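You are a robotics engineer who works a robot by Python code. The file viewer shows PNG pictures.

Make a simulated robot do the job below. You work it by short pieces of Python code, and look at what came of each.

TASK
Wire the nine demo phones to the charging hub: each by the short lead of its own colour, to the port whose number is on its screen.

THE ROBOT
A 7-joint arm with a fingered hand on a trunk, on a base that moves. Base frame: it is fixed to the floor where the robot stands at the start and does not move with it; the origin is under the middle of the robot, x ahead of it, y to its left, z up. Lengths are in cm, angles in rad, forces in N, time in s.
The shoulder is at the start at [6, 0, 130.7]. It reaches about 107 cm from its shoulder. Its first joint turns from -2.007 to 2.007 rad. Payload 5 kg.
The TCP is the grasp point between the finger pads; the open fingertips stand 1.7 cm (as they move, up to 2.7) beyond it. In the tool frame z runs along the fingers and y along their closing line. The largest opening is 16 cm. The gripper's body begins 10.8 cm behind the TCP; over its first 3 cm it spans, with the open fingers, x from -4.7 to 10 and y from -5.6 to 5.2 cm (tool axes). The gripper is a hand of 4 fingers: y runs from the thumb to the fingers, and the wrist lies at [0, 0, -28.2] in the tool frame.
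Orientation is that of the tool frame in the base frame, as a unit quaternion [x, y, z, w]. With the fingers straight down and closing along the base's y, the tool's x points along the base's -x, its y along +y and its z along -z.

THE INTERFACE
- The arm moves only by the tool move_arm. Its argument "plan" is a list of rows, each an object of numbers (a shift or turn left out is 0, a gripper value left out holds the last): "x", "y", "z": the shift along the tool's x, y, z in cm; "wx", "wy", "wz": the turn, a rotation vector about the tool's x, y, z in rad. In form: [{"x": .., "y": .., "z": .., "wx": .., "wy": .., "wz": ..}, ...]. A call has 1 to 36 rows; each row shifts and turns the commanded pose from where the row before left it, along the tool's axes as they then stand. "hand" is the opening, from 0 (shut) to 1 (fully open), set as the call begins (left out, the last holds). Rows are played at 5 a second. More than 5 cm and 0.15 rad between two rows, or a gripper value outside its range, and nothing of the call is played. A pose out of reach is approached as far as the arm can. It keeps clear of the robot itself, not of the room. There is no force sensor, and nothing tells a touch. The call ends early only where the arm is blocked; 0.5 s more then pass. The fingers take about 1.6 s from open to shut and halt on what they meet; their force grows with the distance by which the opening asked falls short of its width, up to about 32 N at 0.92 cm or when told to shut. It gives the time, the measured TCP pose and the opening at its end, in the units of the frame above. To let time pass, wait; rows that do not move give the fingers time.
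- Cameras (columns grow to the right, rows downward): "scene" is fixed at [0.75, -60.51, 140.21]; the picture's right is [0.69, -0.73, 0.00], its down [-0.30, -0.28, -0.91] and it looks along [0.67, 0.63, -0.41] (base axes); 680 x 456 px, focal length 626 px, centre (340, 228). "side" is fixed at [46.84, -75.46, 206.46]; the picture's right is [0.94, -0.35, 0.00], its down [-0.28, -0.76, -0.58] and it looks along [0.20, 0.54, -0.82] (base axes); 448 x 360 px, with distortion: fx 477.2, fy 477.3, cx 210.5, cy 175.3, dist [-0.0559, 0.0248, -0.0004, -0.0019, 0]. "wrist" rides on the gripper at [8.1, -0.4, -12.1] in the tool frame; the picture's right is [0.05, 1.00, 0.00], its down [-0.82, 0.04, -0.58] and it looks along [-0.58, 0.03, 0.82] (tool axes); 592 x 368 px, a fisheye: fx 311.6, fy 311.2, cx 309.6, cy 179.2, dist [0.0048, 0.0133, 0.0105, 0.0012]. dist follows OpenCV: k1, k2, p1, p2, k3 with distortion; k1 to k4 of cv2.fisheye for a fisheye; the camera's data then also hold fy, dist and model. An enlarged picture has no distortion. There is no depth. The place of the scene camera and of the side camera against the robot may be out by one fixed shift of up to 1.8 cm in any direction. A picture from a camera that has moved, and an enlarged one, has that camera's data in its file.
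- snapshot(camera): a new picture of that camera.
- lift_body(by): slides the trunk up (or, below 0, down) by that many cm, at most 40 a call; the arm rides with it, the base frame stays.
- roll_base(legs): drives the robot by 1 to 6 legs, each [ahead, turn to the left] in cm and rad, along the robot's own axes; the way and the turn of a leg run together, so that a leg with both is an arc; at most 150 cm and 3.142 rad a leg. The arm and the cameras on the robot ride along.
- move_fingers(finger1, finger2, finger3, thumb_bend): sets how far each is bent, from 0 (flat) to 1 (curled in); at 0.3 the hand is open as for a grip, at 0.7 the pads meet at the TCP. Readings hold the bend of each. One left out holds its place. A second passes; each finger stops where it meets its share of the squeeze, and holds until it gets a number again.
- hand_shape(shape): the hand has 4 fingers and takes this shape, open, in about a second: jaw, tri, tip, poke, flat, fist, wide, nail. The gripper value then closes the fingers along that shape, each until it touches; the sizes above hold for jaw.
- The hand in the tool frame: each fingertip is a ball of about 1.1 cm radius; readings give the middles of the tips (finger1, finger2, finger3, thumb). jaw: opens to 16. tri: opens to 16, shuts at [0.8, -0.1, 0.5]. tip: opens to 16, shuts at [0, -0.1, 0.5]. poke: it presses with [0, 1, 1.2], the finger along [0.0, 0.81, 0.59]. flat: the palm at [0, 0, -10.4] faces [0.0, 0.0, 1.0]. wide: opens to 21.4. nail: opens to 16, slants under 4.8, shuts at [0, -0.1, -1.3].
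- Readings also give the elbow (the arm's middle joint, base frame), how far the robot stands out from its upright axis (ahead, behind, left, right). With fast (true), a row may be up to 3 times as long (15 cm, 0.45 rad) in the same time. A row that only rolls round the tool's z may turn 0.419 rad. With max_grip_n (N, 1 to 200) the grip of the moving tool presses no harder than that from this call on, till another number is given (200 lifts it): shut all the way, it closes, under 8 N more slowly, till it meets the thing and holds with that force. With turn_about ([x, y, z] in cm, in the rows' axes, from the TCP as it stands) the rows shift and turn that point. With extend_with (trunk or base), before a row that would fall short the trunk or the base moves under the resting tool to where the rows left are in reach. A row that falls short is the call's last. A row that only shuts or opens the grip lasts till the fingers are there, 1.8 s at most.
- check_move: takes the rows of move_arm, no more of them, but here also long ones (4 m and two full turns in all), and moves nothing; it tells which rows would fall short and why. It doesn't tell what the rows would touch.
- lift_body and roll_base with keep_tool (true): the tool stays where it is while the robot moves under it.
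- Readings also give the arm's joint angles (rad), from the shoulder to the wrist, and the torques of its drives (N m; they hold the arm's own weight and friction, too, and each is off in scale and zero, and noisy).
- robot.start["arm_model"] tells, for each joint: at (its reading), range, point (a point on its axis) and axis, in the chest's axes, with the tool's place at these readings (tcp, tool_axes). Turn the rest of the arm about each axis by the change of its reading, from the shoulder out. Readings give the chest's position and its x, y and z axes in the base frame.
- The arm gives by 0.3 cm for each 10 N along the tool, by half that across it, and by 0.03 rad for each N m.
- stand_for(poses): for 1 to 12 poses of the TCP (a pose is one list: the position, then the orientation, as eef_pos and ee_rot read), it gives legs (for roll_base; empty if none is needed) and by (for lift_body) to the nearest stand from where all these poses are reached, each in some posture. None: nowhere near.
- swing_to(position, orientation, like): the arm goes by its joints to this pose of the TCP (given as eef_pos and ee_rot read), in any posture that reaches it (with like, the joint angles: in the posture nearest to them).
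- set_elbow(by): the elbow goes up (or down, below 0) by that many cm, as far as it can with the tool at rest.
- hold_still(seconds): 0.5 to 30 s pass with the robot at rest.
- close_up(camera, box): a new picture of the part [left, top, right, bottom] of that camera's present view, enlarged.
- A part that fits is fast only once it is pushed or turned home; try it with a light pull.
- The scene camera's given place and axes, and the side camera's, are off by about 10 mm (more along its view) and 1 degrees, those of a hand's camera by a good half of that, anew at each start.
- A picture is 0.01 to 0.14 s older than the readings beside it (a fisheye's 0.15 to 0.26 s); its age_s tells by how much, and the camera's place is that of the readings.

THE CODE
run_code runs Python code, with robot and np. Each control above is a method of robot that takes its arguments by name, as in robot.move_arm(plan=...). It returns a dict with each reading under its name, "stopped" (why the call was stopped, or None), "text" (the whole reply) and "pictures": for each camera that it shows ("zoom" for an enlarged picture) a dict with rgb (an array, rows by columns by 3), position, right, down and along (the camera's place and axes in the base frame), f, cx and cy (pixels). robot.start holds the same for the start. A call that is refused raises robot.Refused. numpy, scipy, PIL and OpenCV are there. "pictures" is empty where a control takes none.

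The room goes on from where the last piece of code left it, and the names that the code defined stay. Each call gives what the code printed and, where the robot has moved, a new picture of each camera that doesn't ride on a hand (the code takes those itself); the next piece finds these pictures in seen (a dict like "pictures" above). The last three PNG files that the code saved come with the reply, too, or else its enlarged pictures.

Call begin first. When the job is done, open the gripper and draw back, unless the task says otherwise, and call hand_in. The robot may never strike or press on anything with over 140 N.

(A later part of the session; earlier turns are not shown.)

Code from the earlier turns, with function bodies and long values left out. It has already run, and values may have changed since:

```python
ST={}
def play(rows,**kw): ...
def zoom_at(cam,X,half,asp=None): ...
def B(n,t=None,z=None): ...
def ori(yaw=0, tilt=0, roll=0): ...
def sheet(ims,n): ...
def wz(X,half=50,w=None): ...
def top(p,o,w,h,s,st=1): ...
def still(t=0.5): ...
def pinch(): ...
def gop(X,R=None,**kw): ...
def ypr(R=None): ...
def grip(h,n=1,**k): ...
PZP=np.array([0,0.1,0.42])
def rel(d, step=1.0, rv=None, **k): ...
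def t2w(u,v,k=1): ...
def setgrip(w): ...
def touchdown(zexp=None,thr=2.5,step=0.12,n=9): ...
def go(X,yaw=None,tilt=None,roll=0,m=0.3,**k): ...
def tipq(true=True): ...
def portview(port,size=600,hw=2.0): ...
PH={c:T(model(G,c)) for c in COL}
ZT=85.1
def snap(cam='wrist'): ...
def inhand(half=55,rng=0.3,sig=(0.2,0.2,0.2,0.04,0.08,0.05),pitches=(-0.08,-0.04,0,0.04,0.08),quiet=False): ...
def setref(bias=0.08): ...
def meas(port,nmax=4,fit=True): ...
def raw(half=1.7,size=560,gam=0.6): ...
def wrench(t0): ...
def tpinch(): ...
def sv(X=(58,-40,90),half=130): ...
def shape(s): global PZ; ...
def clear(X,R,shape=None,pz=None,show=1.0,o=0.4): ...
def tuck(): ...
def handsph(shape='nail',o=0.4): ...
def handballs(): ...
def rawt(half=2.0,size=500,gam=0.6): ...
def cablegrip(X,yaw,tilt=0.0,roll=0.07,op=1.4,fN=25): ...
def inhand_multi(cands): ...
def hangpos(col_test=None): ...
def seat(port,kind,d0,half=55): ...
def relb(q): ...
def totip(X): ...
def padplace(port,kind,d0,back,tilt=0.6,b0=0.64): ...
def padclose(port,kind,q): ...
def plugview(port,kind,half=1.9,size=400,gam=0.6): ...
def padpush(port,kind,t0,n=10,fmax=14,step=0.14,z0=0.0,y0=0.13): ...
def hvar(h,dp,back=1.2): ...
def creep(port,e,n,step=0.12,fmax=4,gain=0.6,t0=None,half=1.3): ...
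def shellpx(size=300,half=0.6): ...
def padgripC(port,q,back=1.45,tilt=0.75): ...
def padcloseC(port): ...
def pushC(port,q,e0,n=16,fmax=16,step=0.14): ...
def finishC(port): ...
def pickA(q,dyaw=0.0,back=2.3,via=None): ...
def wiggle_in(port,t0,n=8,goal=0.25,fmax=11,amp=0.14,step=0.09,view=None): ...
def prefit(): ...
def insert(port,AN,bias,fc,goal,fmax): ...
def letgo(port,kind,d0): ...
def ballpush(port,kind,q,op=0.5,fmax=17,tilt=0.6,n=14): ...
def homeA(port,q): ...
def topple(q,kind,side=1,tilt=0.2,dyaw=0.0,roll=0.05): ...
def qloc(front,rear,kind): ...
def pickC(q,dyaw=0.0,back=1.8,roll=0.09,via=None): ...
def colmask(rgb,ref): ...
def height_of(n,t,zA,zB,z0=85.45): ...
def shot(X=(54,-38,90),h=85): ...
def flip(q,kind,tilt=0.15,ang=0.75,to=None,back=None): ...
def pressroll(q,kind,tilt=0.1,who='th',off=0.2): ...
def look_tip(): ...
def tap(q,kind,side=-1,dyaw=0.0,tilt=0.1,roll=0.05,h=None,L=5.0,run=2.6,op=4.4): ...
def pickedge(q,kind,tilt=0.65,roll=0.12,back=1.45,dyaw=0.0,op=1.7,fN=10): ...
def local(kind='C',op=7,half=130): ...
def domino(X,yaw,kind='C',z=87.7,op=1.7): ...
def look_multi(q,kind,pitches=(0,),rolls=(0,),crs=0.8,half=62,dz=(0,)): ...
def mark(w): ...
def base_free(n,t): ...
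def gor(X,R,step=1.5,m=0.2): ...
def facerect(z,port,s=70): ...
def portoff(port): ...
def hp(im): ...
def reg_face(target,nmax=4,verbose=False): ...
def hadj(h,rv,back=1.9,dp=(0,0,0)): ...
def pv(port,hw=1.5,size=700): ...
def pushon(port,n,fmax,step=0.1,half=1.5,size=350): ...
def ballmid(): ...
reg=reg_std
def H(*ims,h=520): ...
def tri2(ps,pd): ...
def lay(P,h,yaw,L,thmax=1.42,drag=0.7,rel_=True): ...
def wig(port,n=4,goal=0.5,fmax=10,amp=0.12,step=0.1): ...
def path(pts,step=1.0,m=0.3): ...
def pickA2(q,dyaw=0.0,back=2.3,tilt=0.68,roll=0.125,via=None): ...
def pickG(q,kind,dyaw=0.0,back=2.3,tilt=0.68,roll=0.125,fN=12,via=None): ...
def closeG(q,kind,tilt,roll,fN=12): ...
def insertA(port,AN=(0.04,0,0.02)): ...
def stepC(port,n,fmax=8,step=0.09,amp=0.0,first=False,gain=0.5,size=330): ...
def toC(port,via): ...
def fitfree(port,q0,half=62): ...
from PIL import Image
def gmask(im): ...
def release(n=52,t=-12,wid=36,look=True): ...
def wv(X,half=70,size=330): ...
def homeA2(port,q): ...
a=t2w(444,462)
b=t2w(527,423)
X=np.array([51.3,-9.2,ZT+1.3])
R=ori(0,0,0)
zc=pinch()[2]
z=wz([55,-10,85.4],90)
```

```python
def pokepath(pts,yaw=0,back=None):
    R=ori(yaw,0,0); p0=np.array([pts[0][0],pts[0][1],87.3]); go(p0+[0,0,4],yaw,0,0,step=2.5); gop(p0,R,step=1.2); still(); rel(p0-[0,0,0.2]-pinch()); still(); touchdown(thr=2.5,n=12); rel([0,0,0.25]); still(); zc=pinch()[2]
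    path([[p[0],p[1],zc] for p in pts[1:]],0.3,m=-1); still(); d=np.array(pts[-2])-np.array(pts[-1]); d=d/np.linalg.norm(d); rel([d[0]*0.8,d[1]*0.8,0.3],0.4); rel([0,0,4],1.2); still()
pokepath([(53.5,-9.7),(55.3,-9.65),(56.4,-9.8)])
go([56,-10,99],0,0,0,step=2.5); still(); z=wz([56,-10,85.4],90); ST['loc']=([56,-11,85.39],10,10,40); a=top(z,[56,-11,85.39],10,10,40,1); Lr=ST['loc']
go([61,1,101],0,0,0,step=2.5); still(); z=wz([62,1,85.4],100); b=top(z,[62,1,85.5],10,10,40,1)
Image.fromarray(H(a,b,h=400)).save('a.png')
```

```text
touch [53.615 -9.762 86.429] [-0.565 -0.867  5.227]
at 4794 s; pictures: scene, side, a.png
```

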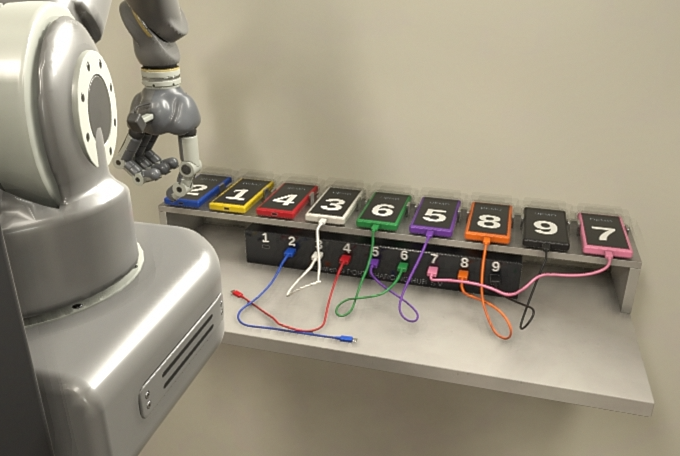

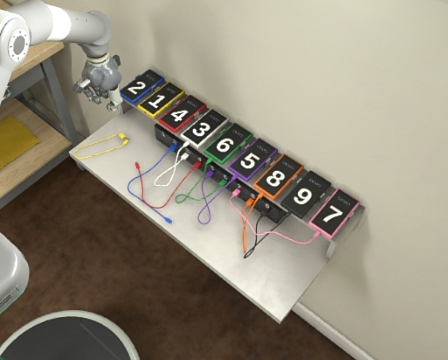

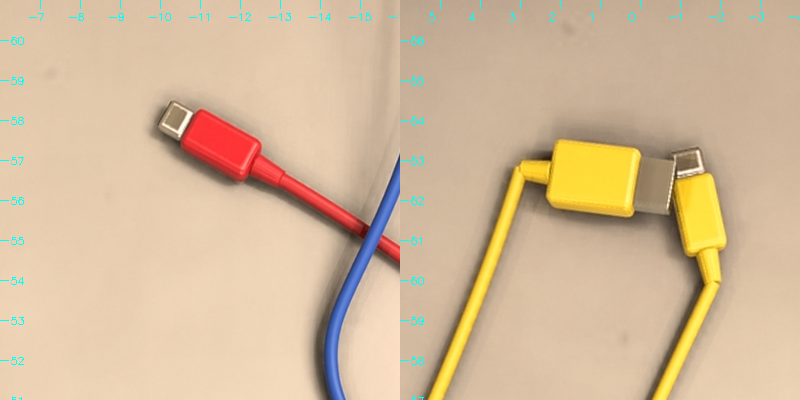

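```python
ST['loc']=Lr; qr=qloc((163,114),(257,161),'C'); print(qr)
def pokepath(pts,yaw=0,tilt=0):
    R=ori(yaw,tilt,0)
    for p in pts:
        c=[x for x in clear([p[0],p[1],86.5],R,show=0.4) if x[1]!='table']+clear([p[0],p[1],90.7],R,show=0.3)
        if c: raise RuntimeError(str((p,c)))
    p0=np.array([pts[0][0],pts[0][1],87.3]); go(p0+[0,0,4],yaw,tilt,0,step=2.5); gop(p0,R,step=1.2); still(); rel(p0-[0,0,0.2]-pinch()); still(); touchdown(thr=2.5,n=12); rel([0,0,0.25]); still(); zc=pinch()[2]
    path([[p[0],p[1],zc] for p in pts[1:]],0.3,m=-1); still(); d=np.array(pts[-2])-np.array(pts[-1]); d=d/np.linalg.norm(d); rel([d[0]*0.8,d[1]*0.8,0.3],0.4); rel([-0.5,0,4],1.2); still()
go([57,1,100],0,0.4,0,step=2.5)
pokepath([(60.0,0.9),(62,0.6),(63.5,0.6),(64.8,1.2),(65.6,2.2)],0,0.4)
go([57,1,96],0,0.2,0,step=2); go([60,2,102],0,-0.1,0,step=2.5); still(); z=wz([62,2,85.4],110); ST['loc']=([63,2,85.48],12,12,40); b=top(z,[63,2,85.48],12,12,40,1)
Image.fromarray(H(b,sv((60,2,86),40),h=480)).save('a.png')
```

```text
[ 57.815 -10.745  85.39    1.107  -0.03    0.   ]
touch [59.936  0.849 86.563] [-0.743 -0.404  2.91 ]
at 4815 s; pictures: scene, side, a.png
```

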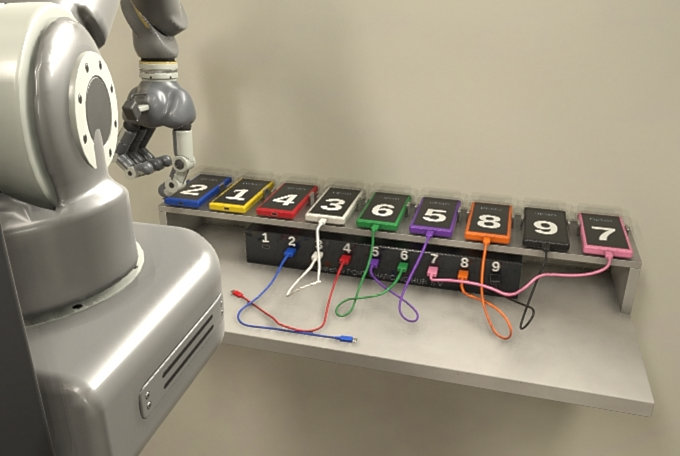

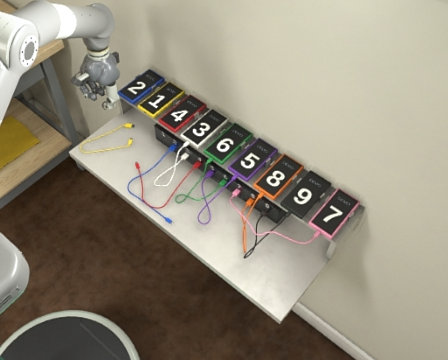

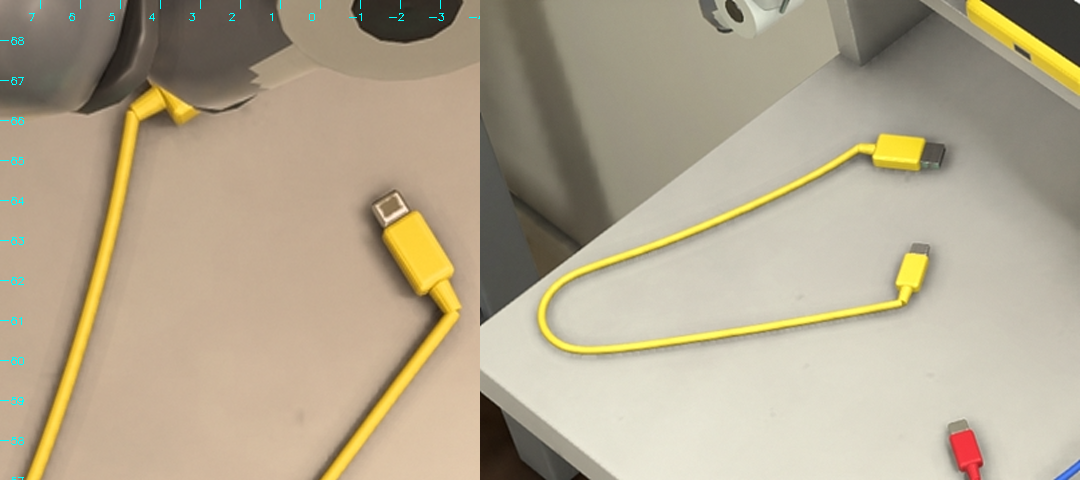

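```python
go([52,-6,104],0,0,0,step=3); shape('nail'); setgrip(2.0)
q,ims=pickG(qr,'C',-0.03,1.9,0.45,0.06,via=[54,-10,99])
Image.fromarray(H(*ims,zoom_at('scene',B([58,-16,88]),60)['rgb'],h=420)).save('a.png'); print(ST['r']['joint angles'])
```

```text
nail 15.97 [0.02, 0.3, 0.01, 0.3] [[2.99, 12.43, -1.52], [0.03, 9.03, 0.76], [-2.95, 12.48, -1.52], [0.07, -9.31, 0.4]]
plug [ 57.92 -10.74  85.34   1.05  -0.     0.03] fit 70/71 balls [-2.01  2.09  3.88] [-1.98 -2.01  4.06]
[]
plug [ 57.91 -10.82  85.31   1.05  -0.01   0.02] fit 61/63 balls [-1.63  1.88  1.98] [-1.86 -2.21  2.14]
plug [ 57.87 -10.82  85.23   1.05  -0.01   0.02] fit 59/60 balls [-1.79  2.02  1.92] [-2.03 -2.07  2.08]
touch [ 56.922 -12.45   86.325] [ 0.895 -0.045  4.298]
plug [ 57.88 -10.89  85.2    1.05  -0.01   0.02] fit 54/58 balls [-1.88  1.96  1.03] [-2.07 -1.97  1.17]
err [0.05 0.04 0.  ]
[0.489, 1.169, 0.578, 1.792, -0.538, 0.202, -2.398]
at 4841 s; pictures: scene, side, a.png
```

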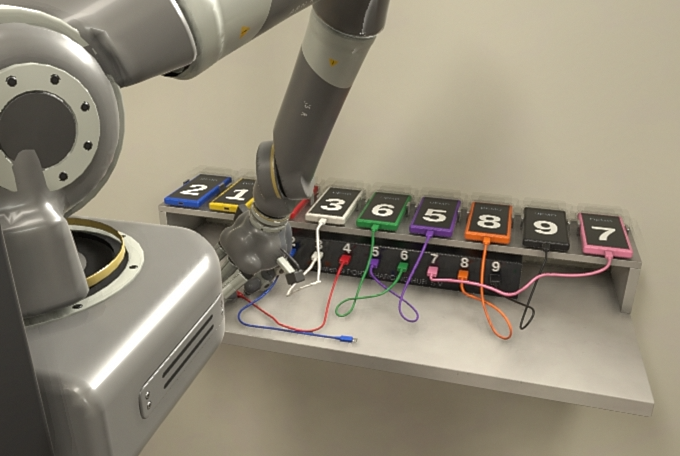

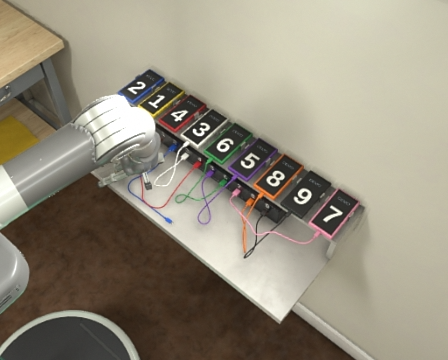

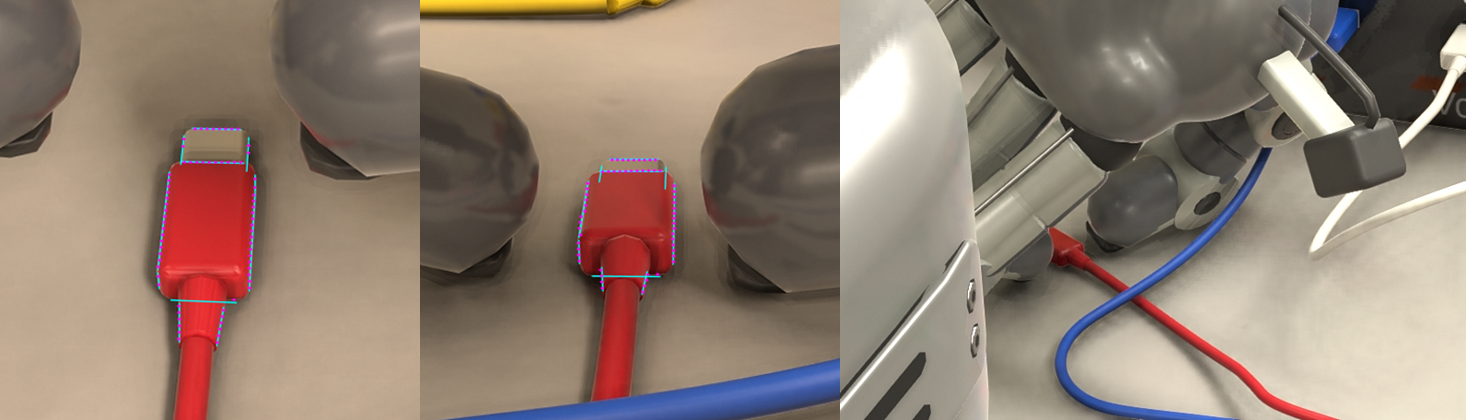

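```python
im=closeG(q,'C',0.45,0.06,fN=12); play([{}],max_grip_n=15)
go([57.5,-10.5,90],0.95,0.45,0.05,step=1.0,astep=0.06,m=None); go([58.5,-9.5,94],0.6,0.45,0.05,step=1.0,astep=0.06); still(); a=zoom_at('scene',B([57,-18,90]),75)['rgb']
q_,o=inhand()
Image.fromarray(H(im,o['im'],a,h=450)).save('a.png')
```

```text
nail 0.06 [0.21, 0.74, 0.27, 0.6] [[3.03, 10.11, 0.29], [0.02, 1.01, -1.0], [-2.98, 9.53, 0.39], [-0.02, -1.62, -1.35]]
in hand: tilt 0.402 yaw 0.013 roll -0.021 pos [-1.274 -0.24   0.573] fit 20 19 0.0033 balls [-1.79  1.25  0.97] [-1.93 -1.38  1.25]
in hand: tilt 0.391 yaw 0.017 roll -0.023 pos [-1.274 -0.227  0.582] fit 21 20 0.0052 balls [-1.78  1.24  1.  ] [-1.92 -1.39  1.28]
at 4848 s; pictures: scene, side, a.png
```

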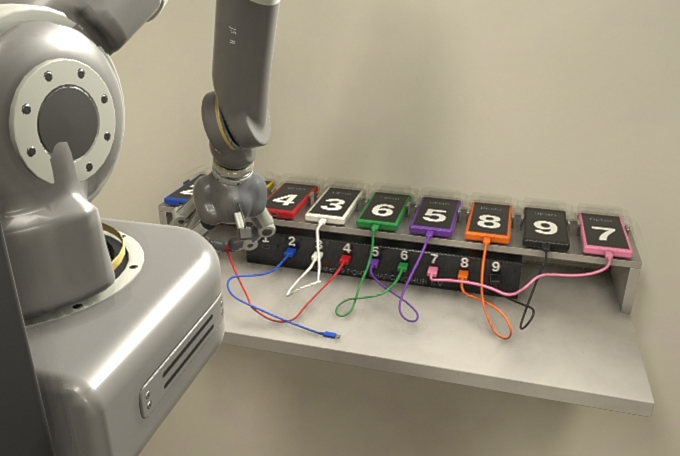

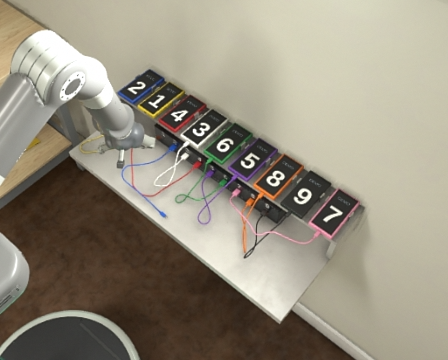

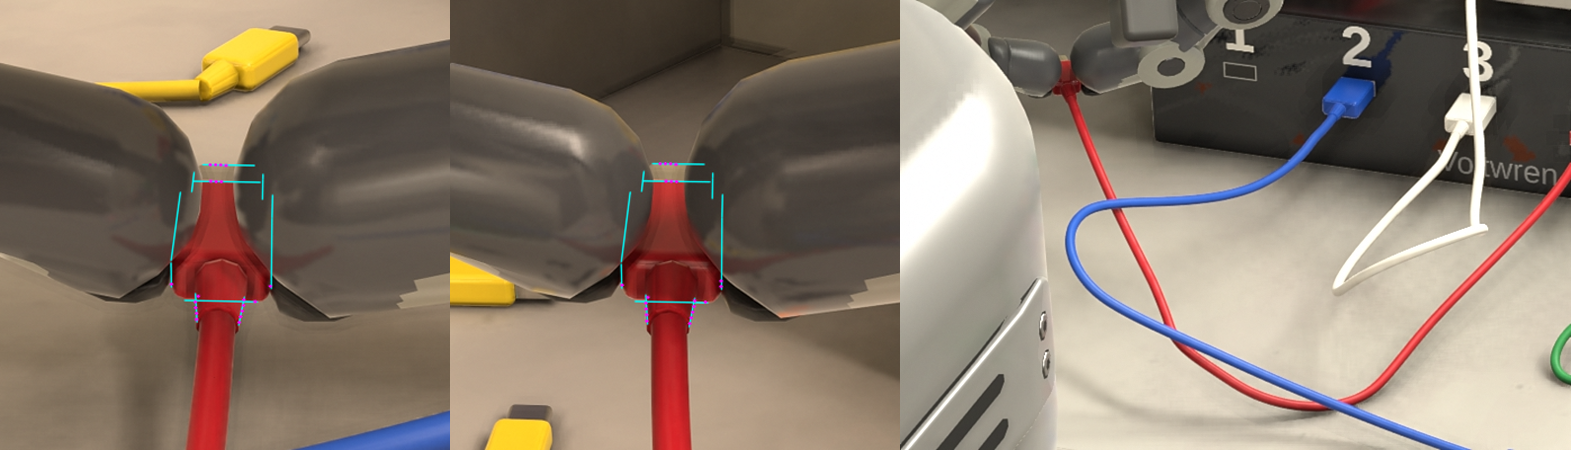

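```python
port=PH['red']
im=toC(port,[([59.5,-11.5,96.8],0.25)])
Image.fromarray(im).save('a.png'); Image.fromarray(zoom_at('scene',B([58,-18,91]),75)['rgb']).save('b.png'); reg(port,verbose=True)
```

```text
[-0.185, 0.791, -0.044, 1.927, 0.187, -0.024, -1.543]
fingers 13.01 [0.0, 0.74, 0.0, 0.6] [[2.99, 12.69, -1.59], [0.02, 1.01, -1.0], [-2.97, 12.71, -1.7], [-0.02, -1.62, -1.35]]
in hand: tilt 0.381 yaw 0.016 roll -0.005 pos [-1.262 -0.22   0.557] fit 24 24 0.0045 balls [-1.75  1.25  0.97] [-1.88 -1.38  1.3 ]
[-0.016  0.381  0.005] []
tip [-2.07  0.08  0.01] ang [-0.  0.  0.] | out 1.41 tilt 0.381 fit 0/0 reg 4 0.004
hand [-0.016  0.381  0.005] [('f3', 'phones', 0.81)]
tip [-0.8   0.04 -0.02] ang [-0.01  0.   -0.  ] | out 1.41 tilt 0.381 fit 0/0 reg 4 0.005
tip [-0.46 -0.07  0.06] ang [-0.  0. -0.] | out 1.41 tilt 0.381 fit 0/0 reg 4 0.002
[-0.297, 0.862, -0.182, 1.726, 0.19, 0.225, -1.607]
reg [('d', 1), ('d', 2), 1, 'yellow'] d [-0.016 -0.11  -0.039] [-0.064 -0.14  -0.033] rms 0.002181276921253338
at 4859 s; pictures: scene, side, a.png, b.png
```

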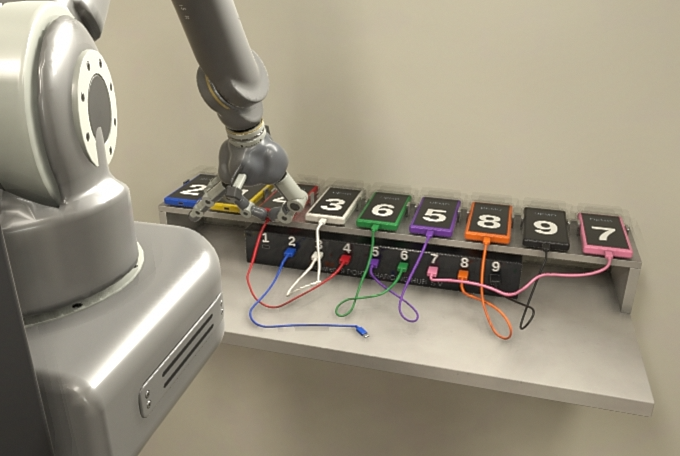

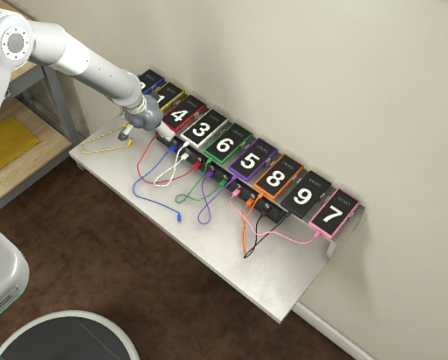

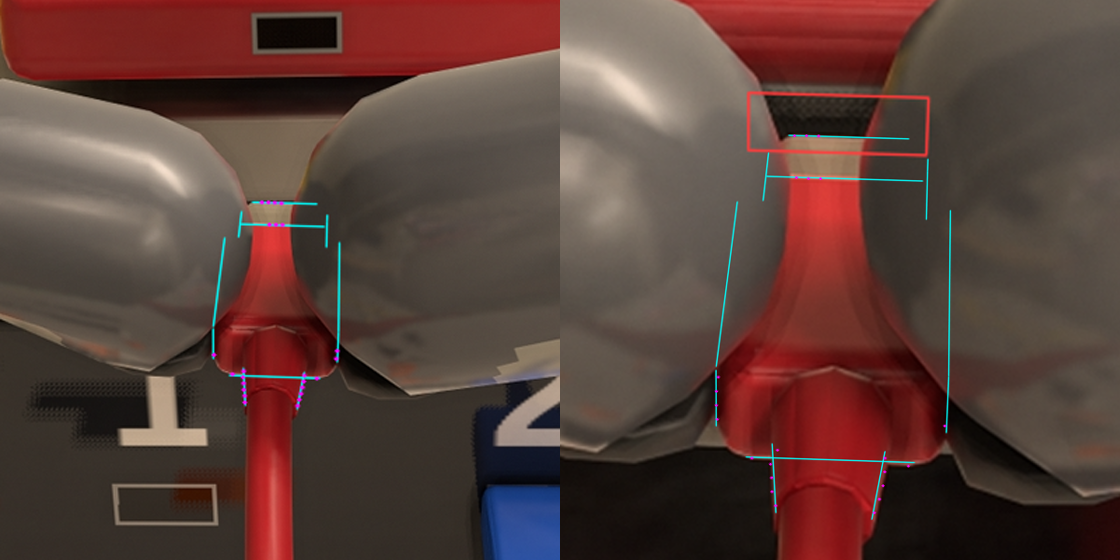

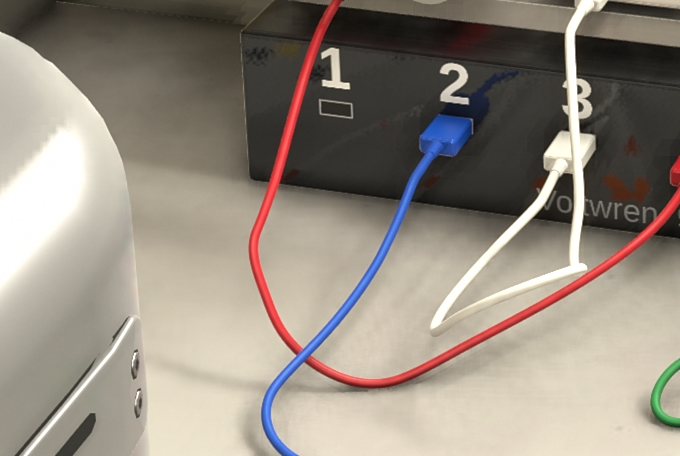

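```python
setref(0.08); e,_=meas(port,fit=False); rel([0,-e[1],-e[2]]); still(); e,_=meas(port,fit=False)
ims=stepC(port,9,fmax=3.2,first=True,step=0.08)
meas(port,fit=False); c=portview(port,size=660,hw=1.3)
Image.fromarray(H(sheet(ims[-6:],3),c,h=660)).save('a.png')
```

```text
tip [-0.39 -0.07  0.02] ang [-0.  0. -0.] | out 1.48 tilt 0.381 fit 0/0 reg 4 0.002
tip [-0.39  0.05 -0.  ] ang [-0.01  0.   -0.  ] | out 1.48 tilt 0.381 fit 0/0 reg 4 0.001
F [-0.1 -0.2 -0.5] tip [-0.27 -0.01 -0.02] 0.002
F [ 0.1  0.  -0.3] tip [-0.27 -0.01 -0.02] 0.002
F [ 1.2  0.2 -1.2] tip [-0.13 -0.07 -0.05] 0.003
F [-0.6  0.7 -0.4] tip [-0.03 -0.04 -0.05] 0.002
F [-2.1  1.  -1.1] tip [0.04 0.19 0.06] 0.002
F [ 1.4  1.7 -2.2] tip [0.09 0.08 0.07] 0.003
F [-2.1  0.9 -1.1] tip [0.16 0.04 0.06] 0.003
F [-4.6  2.   0.1] tip [0.16 0.04 0.06] 0.002
tip [0.16 0.04 0.06] ang [ 0.  0. -0.] | out 1.48 tilt 0.381 fit 0/0 reg 4 0.002
at 4868 s; pictures: scene, side, a.png
```

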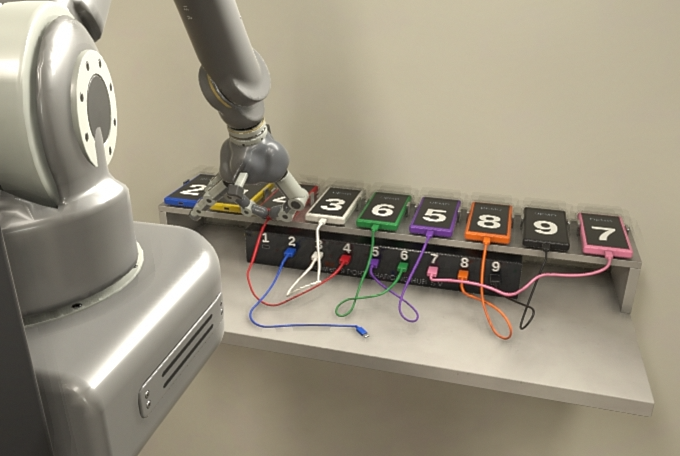

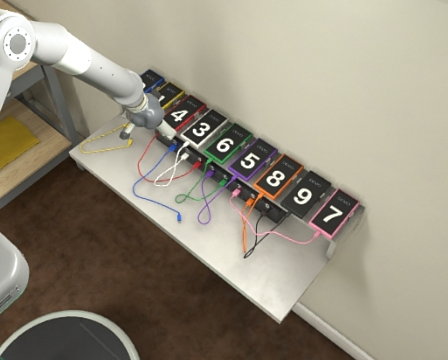

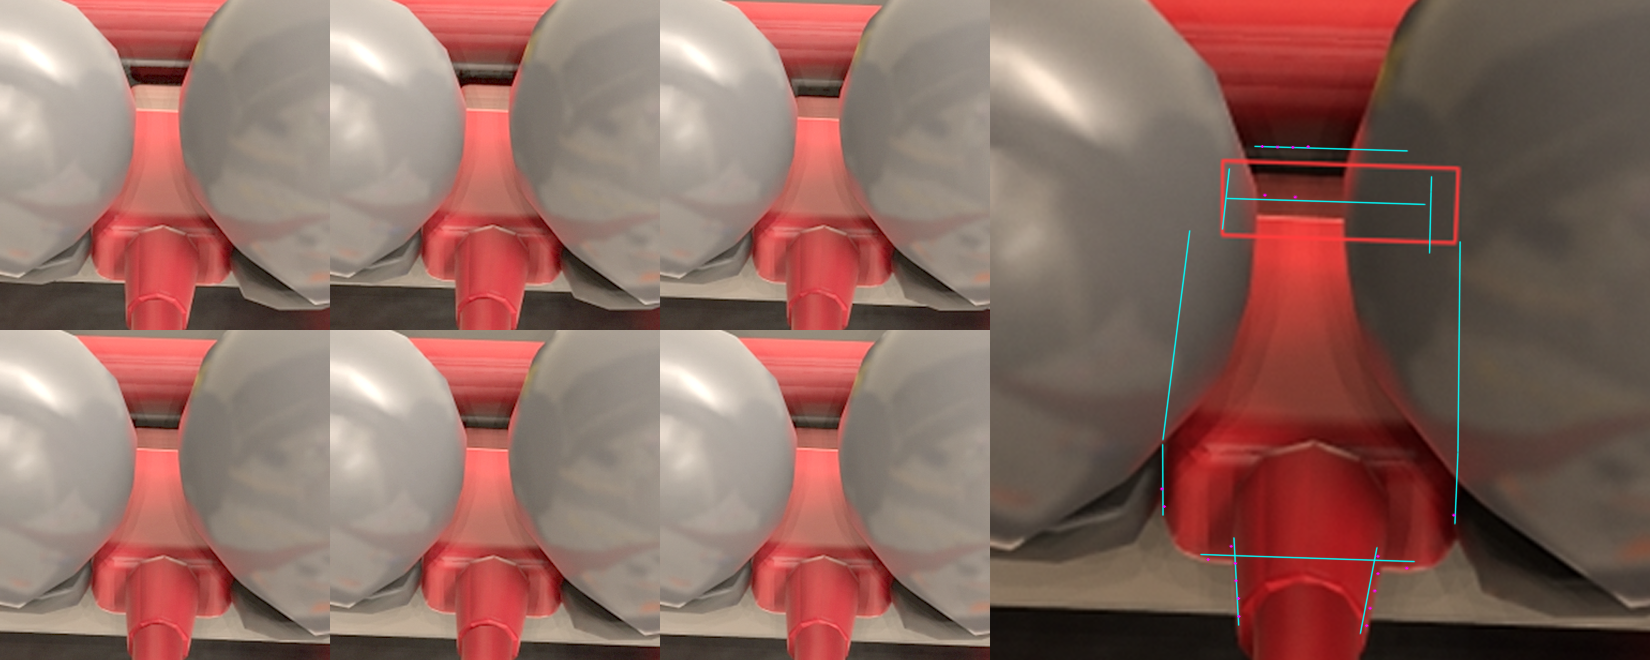

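```python
def wigC(port,n,fmax=6.5,dx=0.05,amp=0.08):
    ims=[]; s=1; e=tipq()[0]-port
    for i in range(n):
        f=wrench(ST['t0']); x0=e[0]; rel([dx if f[0]>-fmax else 0,s*amp*(0.5 if i==0 else 1),0]); s=-s; still(); f=wrench(ST['t0']); reg(port); e=tipq()[0]-port; print('F',f[:3].round(1),'Mz %.2f'%f[5],'tip',e.round(2)); ims.append(raw(half=1.3,size=330))
        if e[0]-x0>0.15: break
    rel([0,s*amp/2,0]); still(); return ims
ims=wigC(port,6); Image.fromarray(sheet(ims,3)).save('a.png')
```

```text
F [-3.7  1.9  0.1] Mz -0.17 tip [0.2  0.02 0.06]
F [-3.7  2.2 -0.3] Mz 0.13 tip [ 0.21 -0.02  0.06]
F [-5.8  1.7  0.1] Mz 0.01 tip [ 0.23 -0.02  0.05]
F [-5.5  2.2 -0.1] Mz -0.23 tip [ 0.24 -0.02  0.05]
F [-7.9 -1.4  0.2] Mz 0.25 tip [0.25 0.   0.05]
F [-6.1  1.7 -0.3] Mz -0.29 tip [ 0.26 -0.    0.05]
at 4874 s; pictures: scene, side, a.png
```

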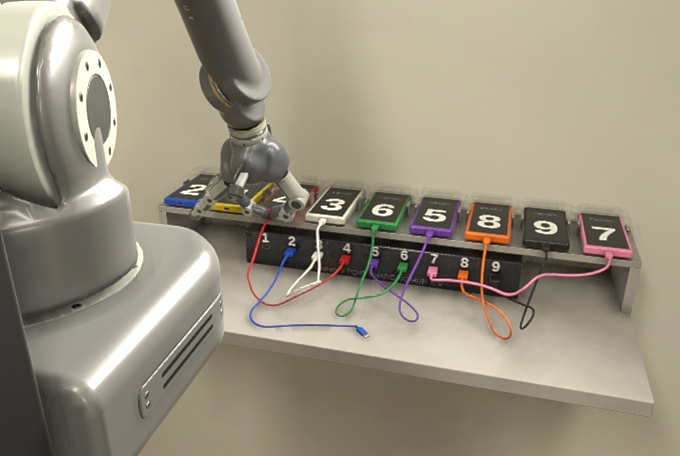

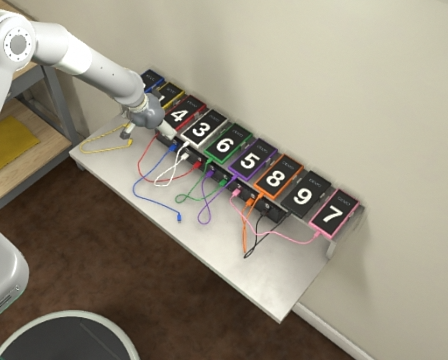

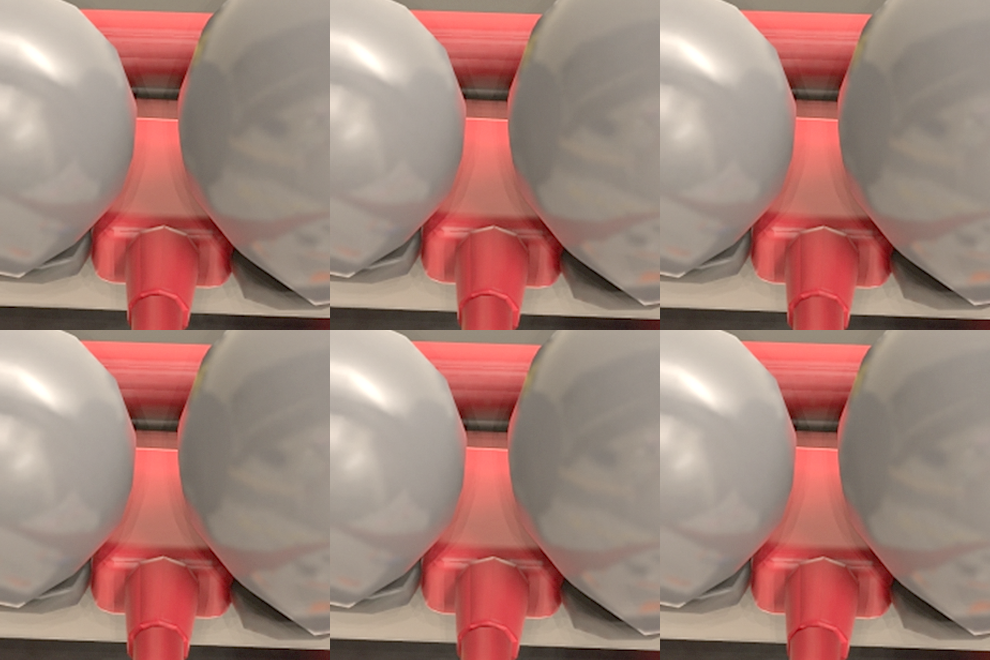

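```python
ims=wigC(port,5,fmax=9.0,dx=0.05,amp=0.07); print(wrench(ST['t0']).round(1))
grip(2.1/16,max_grip_n=200); still(); q,o=seat(port,'C',0.15); print(q-np.r_[port,0,0,0])
Image.fromarray(sheet(ims,3)).save('a.png'); Image.fromarray(H(o['im'],plugview(port,'C',half=2.0,size=500),h=500)).save('b.png')
```

```text
F [-7.2 -0.6  0.5] Mz 0.05 tip [0.27 0.01 0.03]
F [-6.4  1.9 -0.1] Mz -0.40 tip [0.28 0.   0.03]
F [-7.3 -0.2  0.2] Mz -0.06 tip [0.28 0.01 0.03]
F [-5.1  1.2  0.8] Mz 0.00 tip [ 0.45  0.04 -0.01]
[-4.2  1.7 -0.5 -0.3  0.1 -0.1]
gap to face 0.71 (in 0.01) ang [ 0.11  0.04 -0.02] fit 53/53
[-0.71  -0.094 -0.02   0.11   0.04  -0.017]
at 4880 s; pictures: scene, side, a.png, b.png
```

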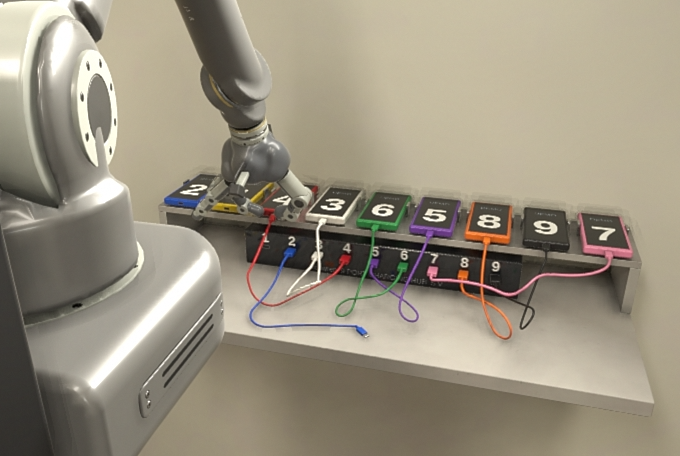

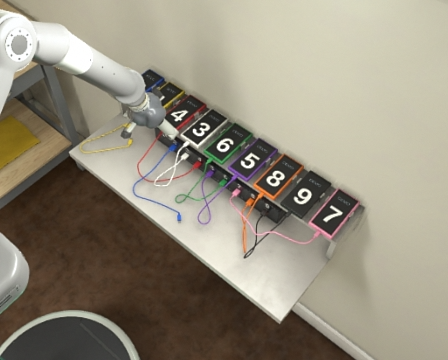

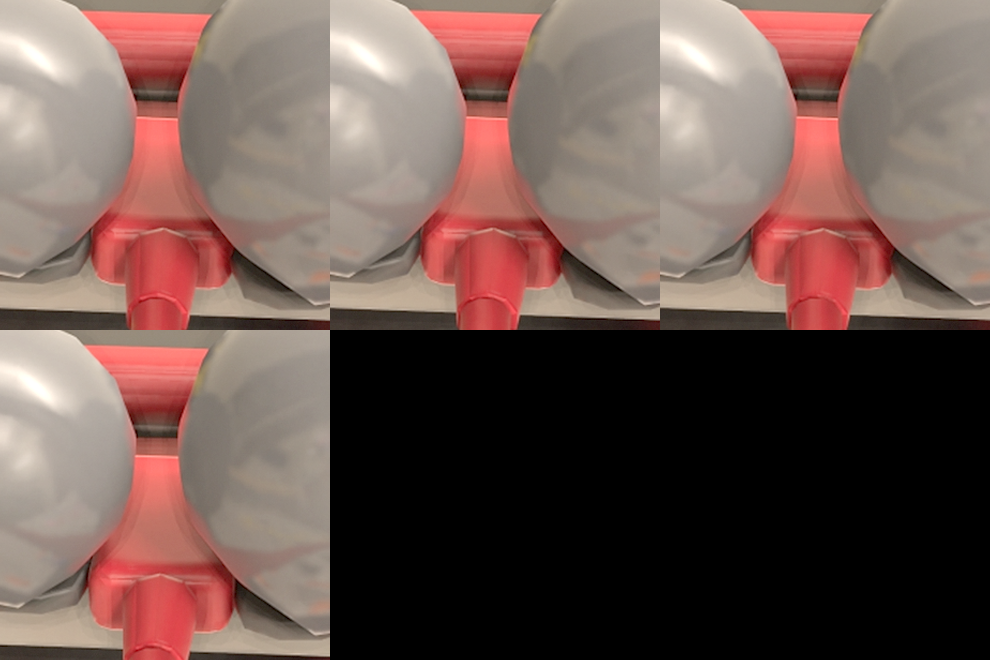

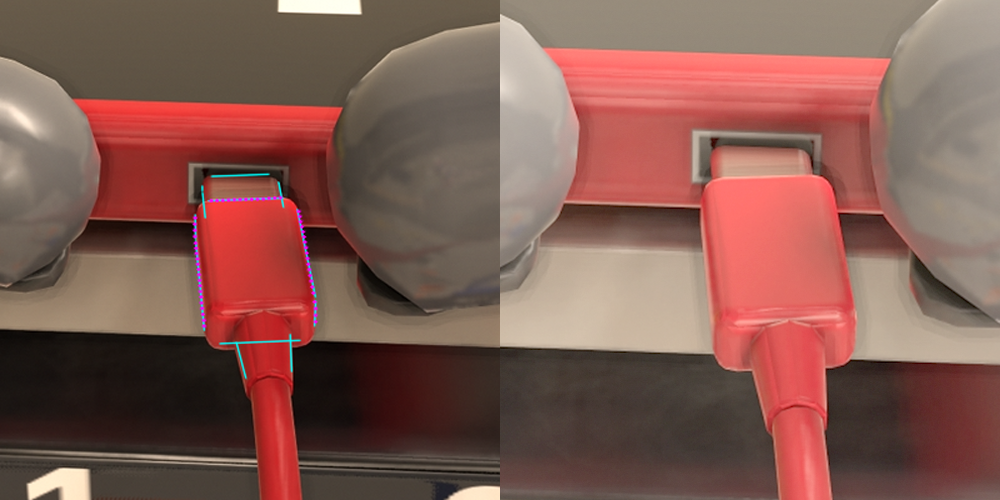

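```python
q0=q.copy(); rel([-0.1,-0.2,0.5],0.3); q,o=padgripC(port,q0); print(q-np.r_[port,0,0,0], ST['r']['joint angles'])
Image.fromarray(H(o['im'],plugview(port,'C',half=2.0,size=500),h=500)).save('a.png')
```

```text
clear [('f2', 'phones', 0.28), ('th', 'phones', 0.03)]
gap to face 0.54 (in 0.18) ang [ 0.06  0.12 -0.01] fit 25/34
at [0.03 0.1  0.01] [array([-1.09,  2.42,  0.11]), array([-1.59, -2.03, -0.07])] [-0.03 -0.28 -0.02]
gap to face 0.82 (in -0.10) ang [ 0.09  0.05 -0.  ] fit 27/33
at [-0.02 -0.13 -0.01] [array([-1.1 ,  2.16,  0.11]), array([-1.5 , -2.3 , -0.02])] [ 0.02 -0.01 -0.04]
[-0.817 -0.091 -0.06   0.088  0.049 -0.003] [-0.031, 0.902, 0.108, 1.932, 0.279, -0.513, -1.525]
at 4887 s; pictures: scene, side, a.png
```

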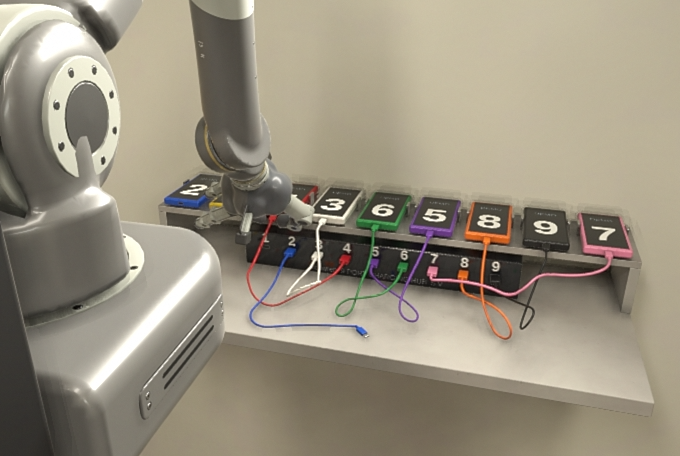

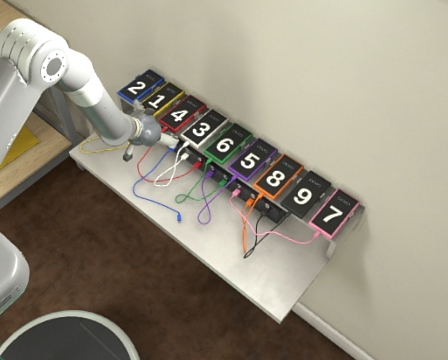

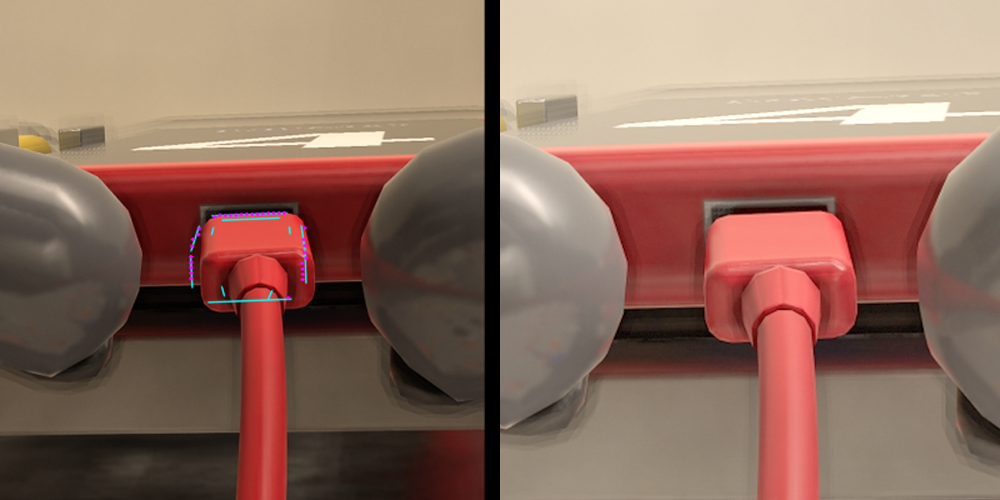

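```python
rel([0,-0.08,-0.1]); still(); q=np.r_[port+[-0.70,-0.11,-0.06],0.125,0.09,0]
e0,b=padcloseC(port); ims=pushC(port,q,e0,n=4)
Image.fromarray(sheet([b]+ims+[plugview(port,'C',half=1.6,size=300)],4)).save('a.png')
```

```text
fingers 12.56 [0.02, 0.74, 0.01, 0.87] [[2.92, 12.2, -1.25], [-0.06, 1.15, -1.17], [-3.01, 12.56, -1.64], [-0.05, -1.48, -1.55]]
F [ 1.9  2.5 -1.4  0.2 -0.1  0.3] [-2.13 -0.37 -0.2 ] [-2.11 -0.28 -0.26]
F [-0.8  2.4 -1.4] [-2.   -0.25 -0.3 ] 0.109
F [-3.4 -0.1 -0.4] [-2.08 -0.23 -0.23] 0.001
F [-2.1  1.4 -1.3] [-1.97 -0.22 -0.23] 0.116
F [-5.4  1.  -2.8] [-2.01 -0.19 -0.16] 0.001
at 4896 s; pictures: scene, side, a.png
```

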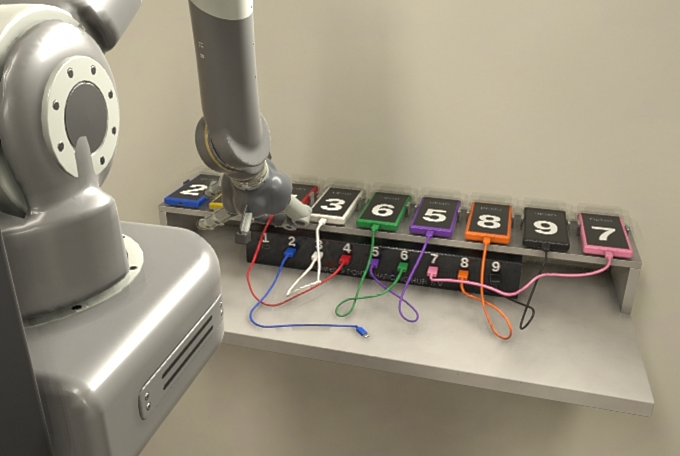

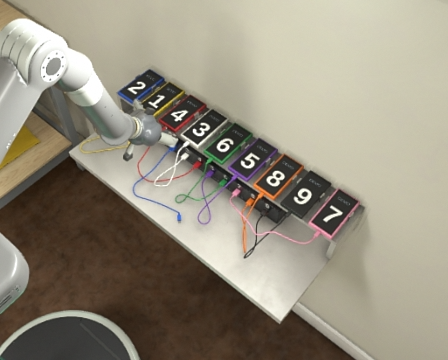

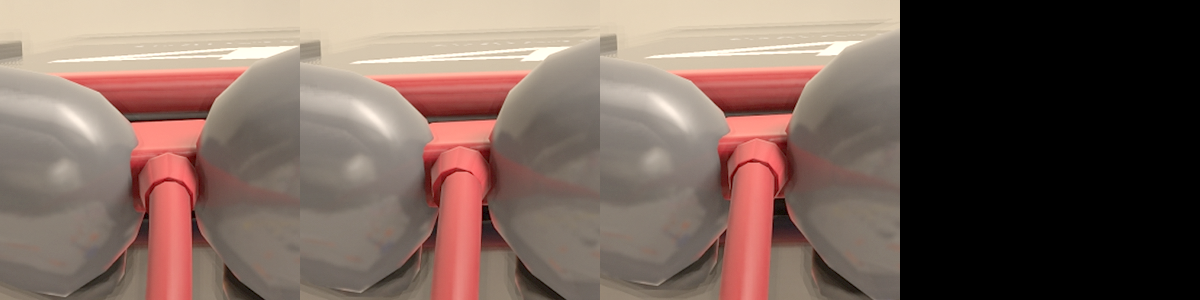

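```python
for i in range(2): reg(port,verbose=True)
Rn=ori(0.03,0.70,0.08); print(clear(port+[-1.35,-0.05,0],Rn,o=0.2,show=0.7))
rel([0,0.05,0.1],rv=[0.005,0.05,-0.02]); still(); print(ypr(),wrench(ST['t0']).round(1)); reg(port,verbose=True); print(tpinch()-port)
Image.fromarray(H(plugview(port,'C',half=1.6,size=400),snap()['rgb'][::-1,::-1],h=400)).save('a.png')
```

```text
reg [('d', 1), ('d', 2), 1, 'yellow'] d [0.    0.057 0.004] [0.075 0.014 0.003] rms 0.0014077865163244225
reg [('d', 1), ('d', 2), 1, 'yellow'] d [0.    0.056 0.004] [0.076 0.014 0.003] rms 0.0014335778472164497
[('f2', 'phones', 0.25), ('th', 'phones', 0.06)]
[0.018 0.695 0.077] [-6.1 -0.3 -3.3  0.5 -0.3  0.4]
reg [('d', 1), ('d', 2), 1, 'yellow'] d [-0.044  0.029  0.022] [-0.002 -0.009 -0.035] rms 0.0012927752856953482
[-1.991 -0.101 -0.009]
at 4897 s; pictures: scene, side, a.png
```

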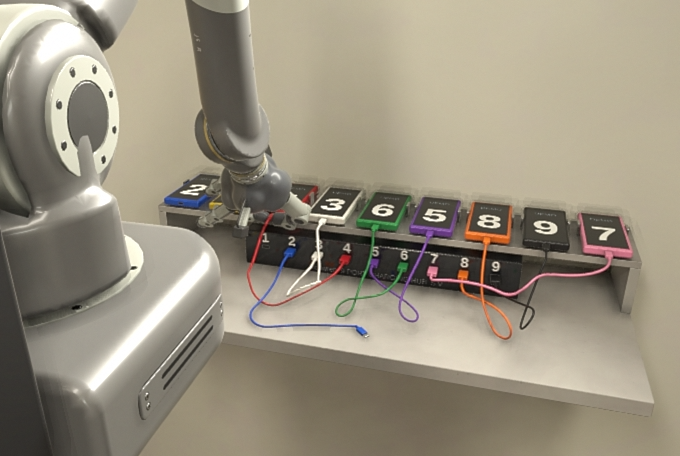

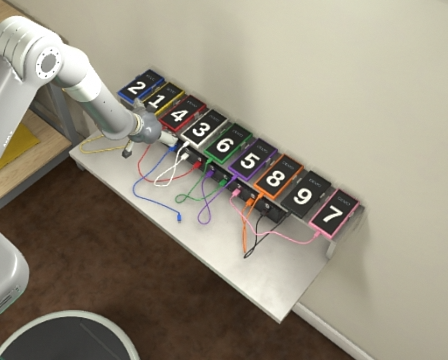

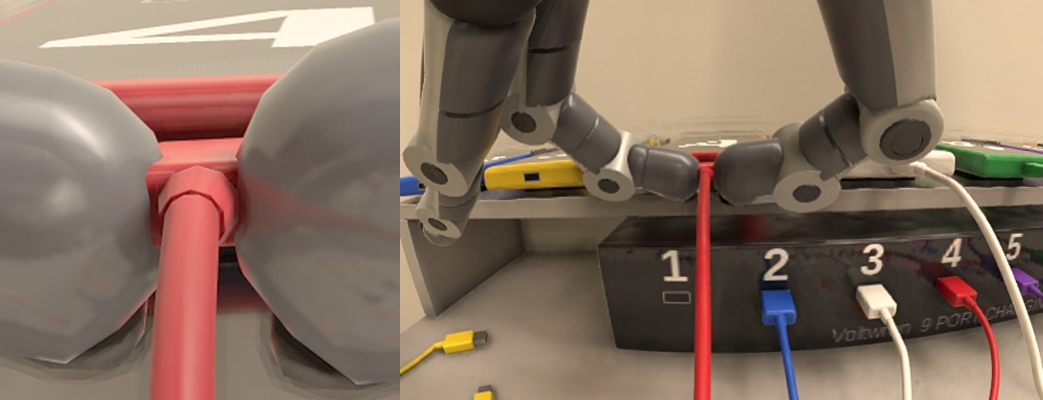

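```python
def pushS(port,y0,z0,xhome,n=12,fmax=17,step=0.14):
    t0=ST['t0']; ims=[]
    for i in range(n):
        e=tpinch()-port; f=wrench(t0); ok=ST['rms']<0.03
        rel([step,np.clip(-0.3*(e[1]-y0)*ok+f[1]/200,-.04,.04),np.clip(-0.3*(e[2]-z0)*ok+f[2]/200,-.04,.04)]); still(); f=wrench(t0); reg(port); e=tpinch()-port; print('F',f[:3].round(1),e.round(2),'%.3f'%ST['rms'])
        stop=f[0]<-fmax or (e[0]>xhome and f[0]<-13.5 and ST['rms']<0.03)
        if i%3==2 or stop: ims.append(plugview(port,'C',half=1.6,size=300))
        if stop: break
    return ims
ims=pushS(port,-0.1,-0.03,-1.42); Image.fromarray(sheet(ims,4)).save('a.png')
```

```text
F [-7.8 -0.2 -2.6] [-1.92 -0.1   0.03] 0.001
F [-8.4  1.2 -3.3] [-1.88 -0.12 -0.02] 0.001
F [-11.    1.6  -2.3] [-1.81 -0.12 -0.02] 0.002
F [-12.4   0.8  -3.1] [-1.72 -0.07 -0.05] 0.001
F [-10.7   0.4  -1.9] [-1.43 -0.07 -0.11] 0.001
F [-10.1   1.2  -3.9] [-1.38 -0.09 -0.1 ] 0.002
F [-12.2   1.   -3.4] [-1.36 -0.08 -0.11] 0.002
F [-14.6   0.3  -3.5] [-1.3  -0.07 -0.14] 0.002
at 4905 s; pictures: scene, side, a.png
```

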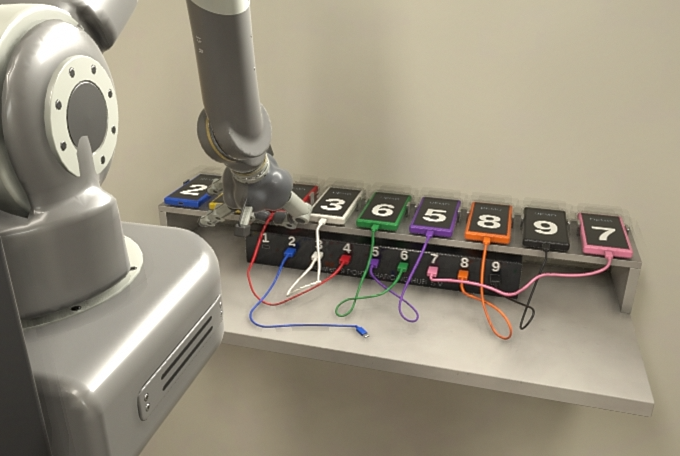

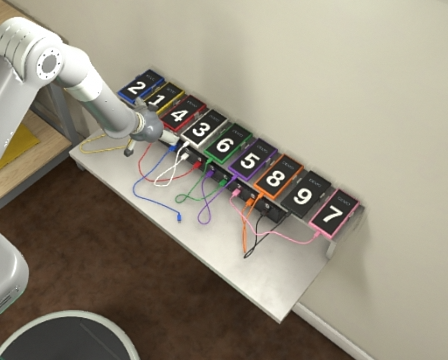

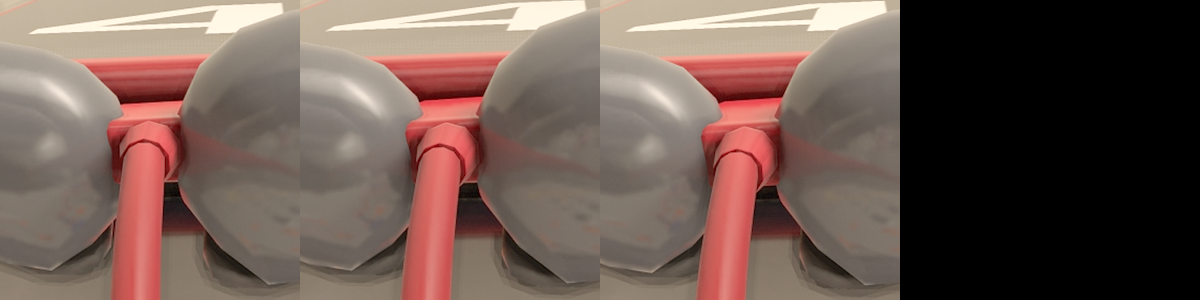

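```python
im=finishC(port); Image.fromarray(im).save('a.png')
```

```text
unloaded [-2.1  1.5 -1.5  0.2 -0.5  0.2]
gap to face 0.00 (in 0.72) ang [-0.01  0.04 -0.06] fit 47/47
at 4916 s; pictures: scene, side, a.png
```

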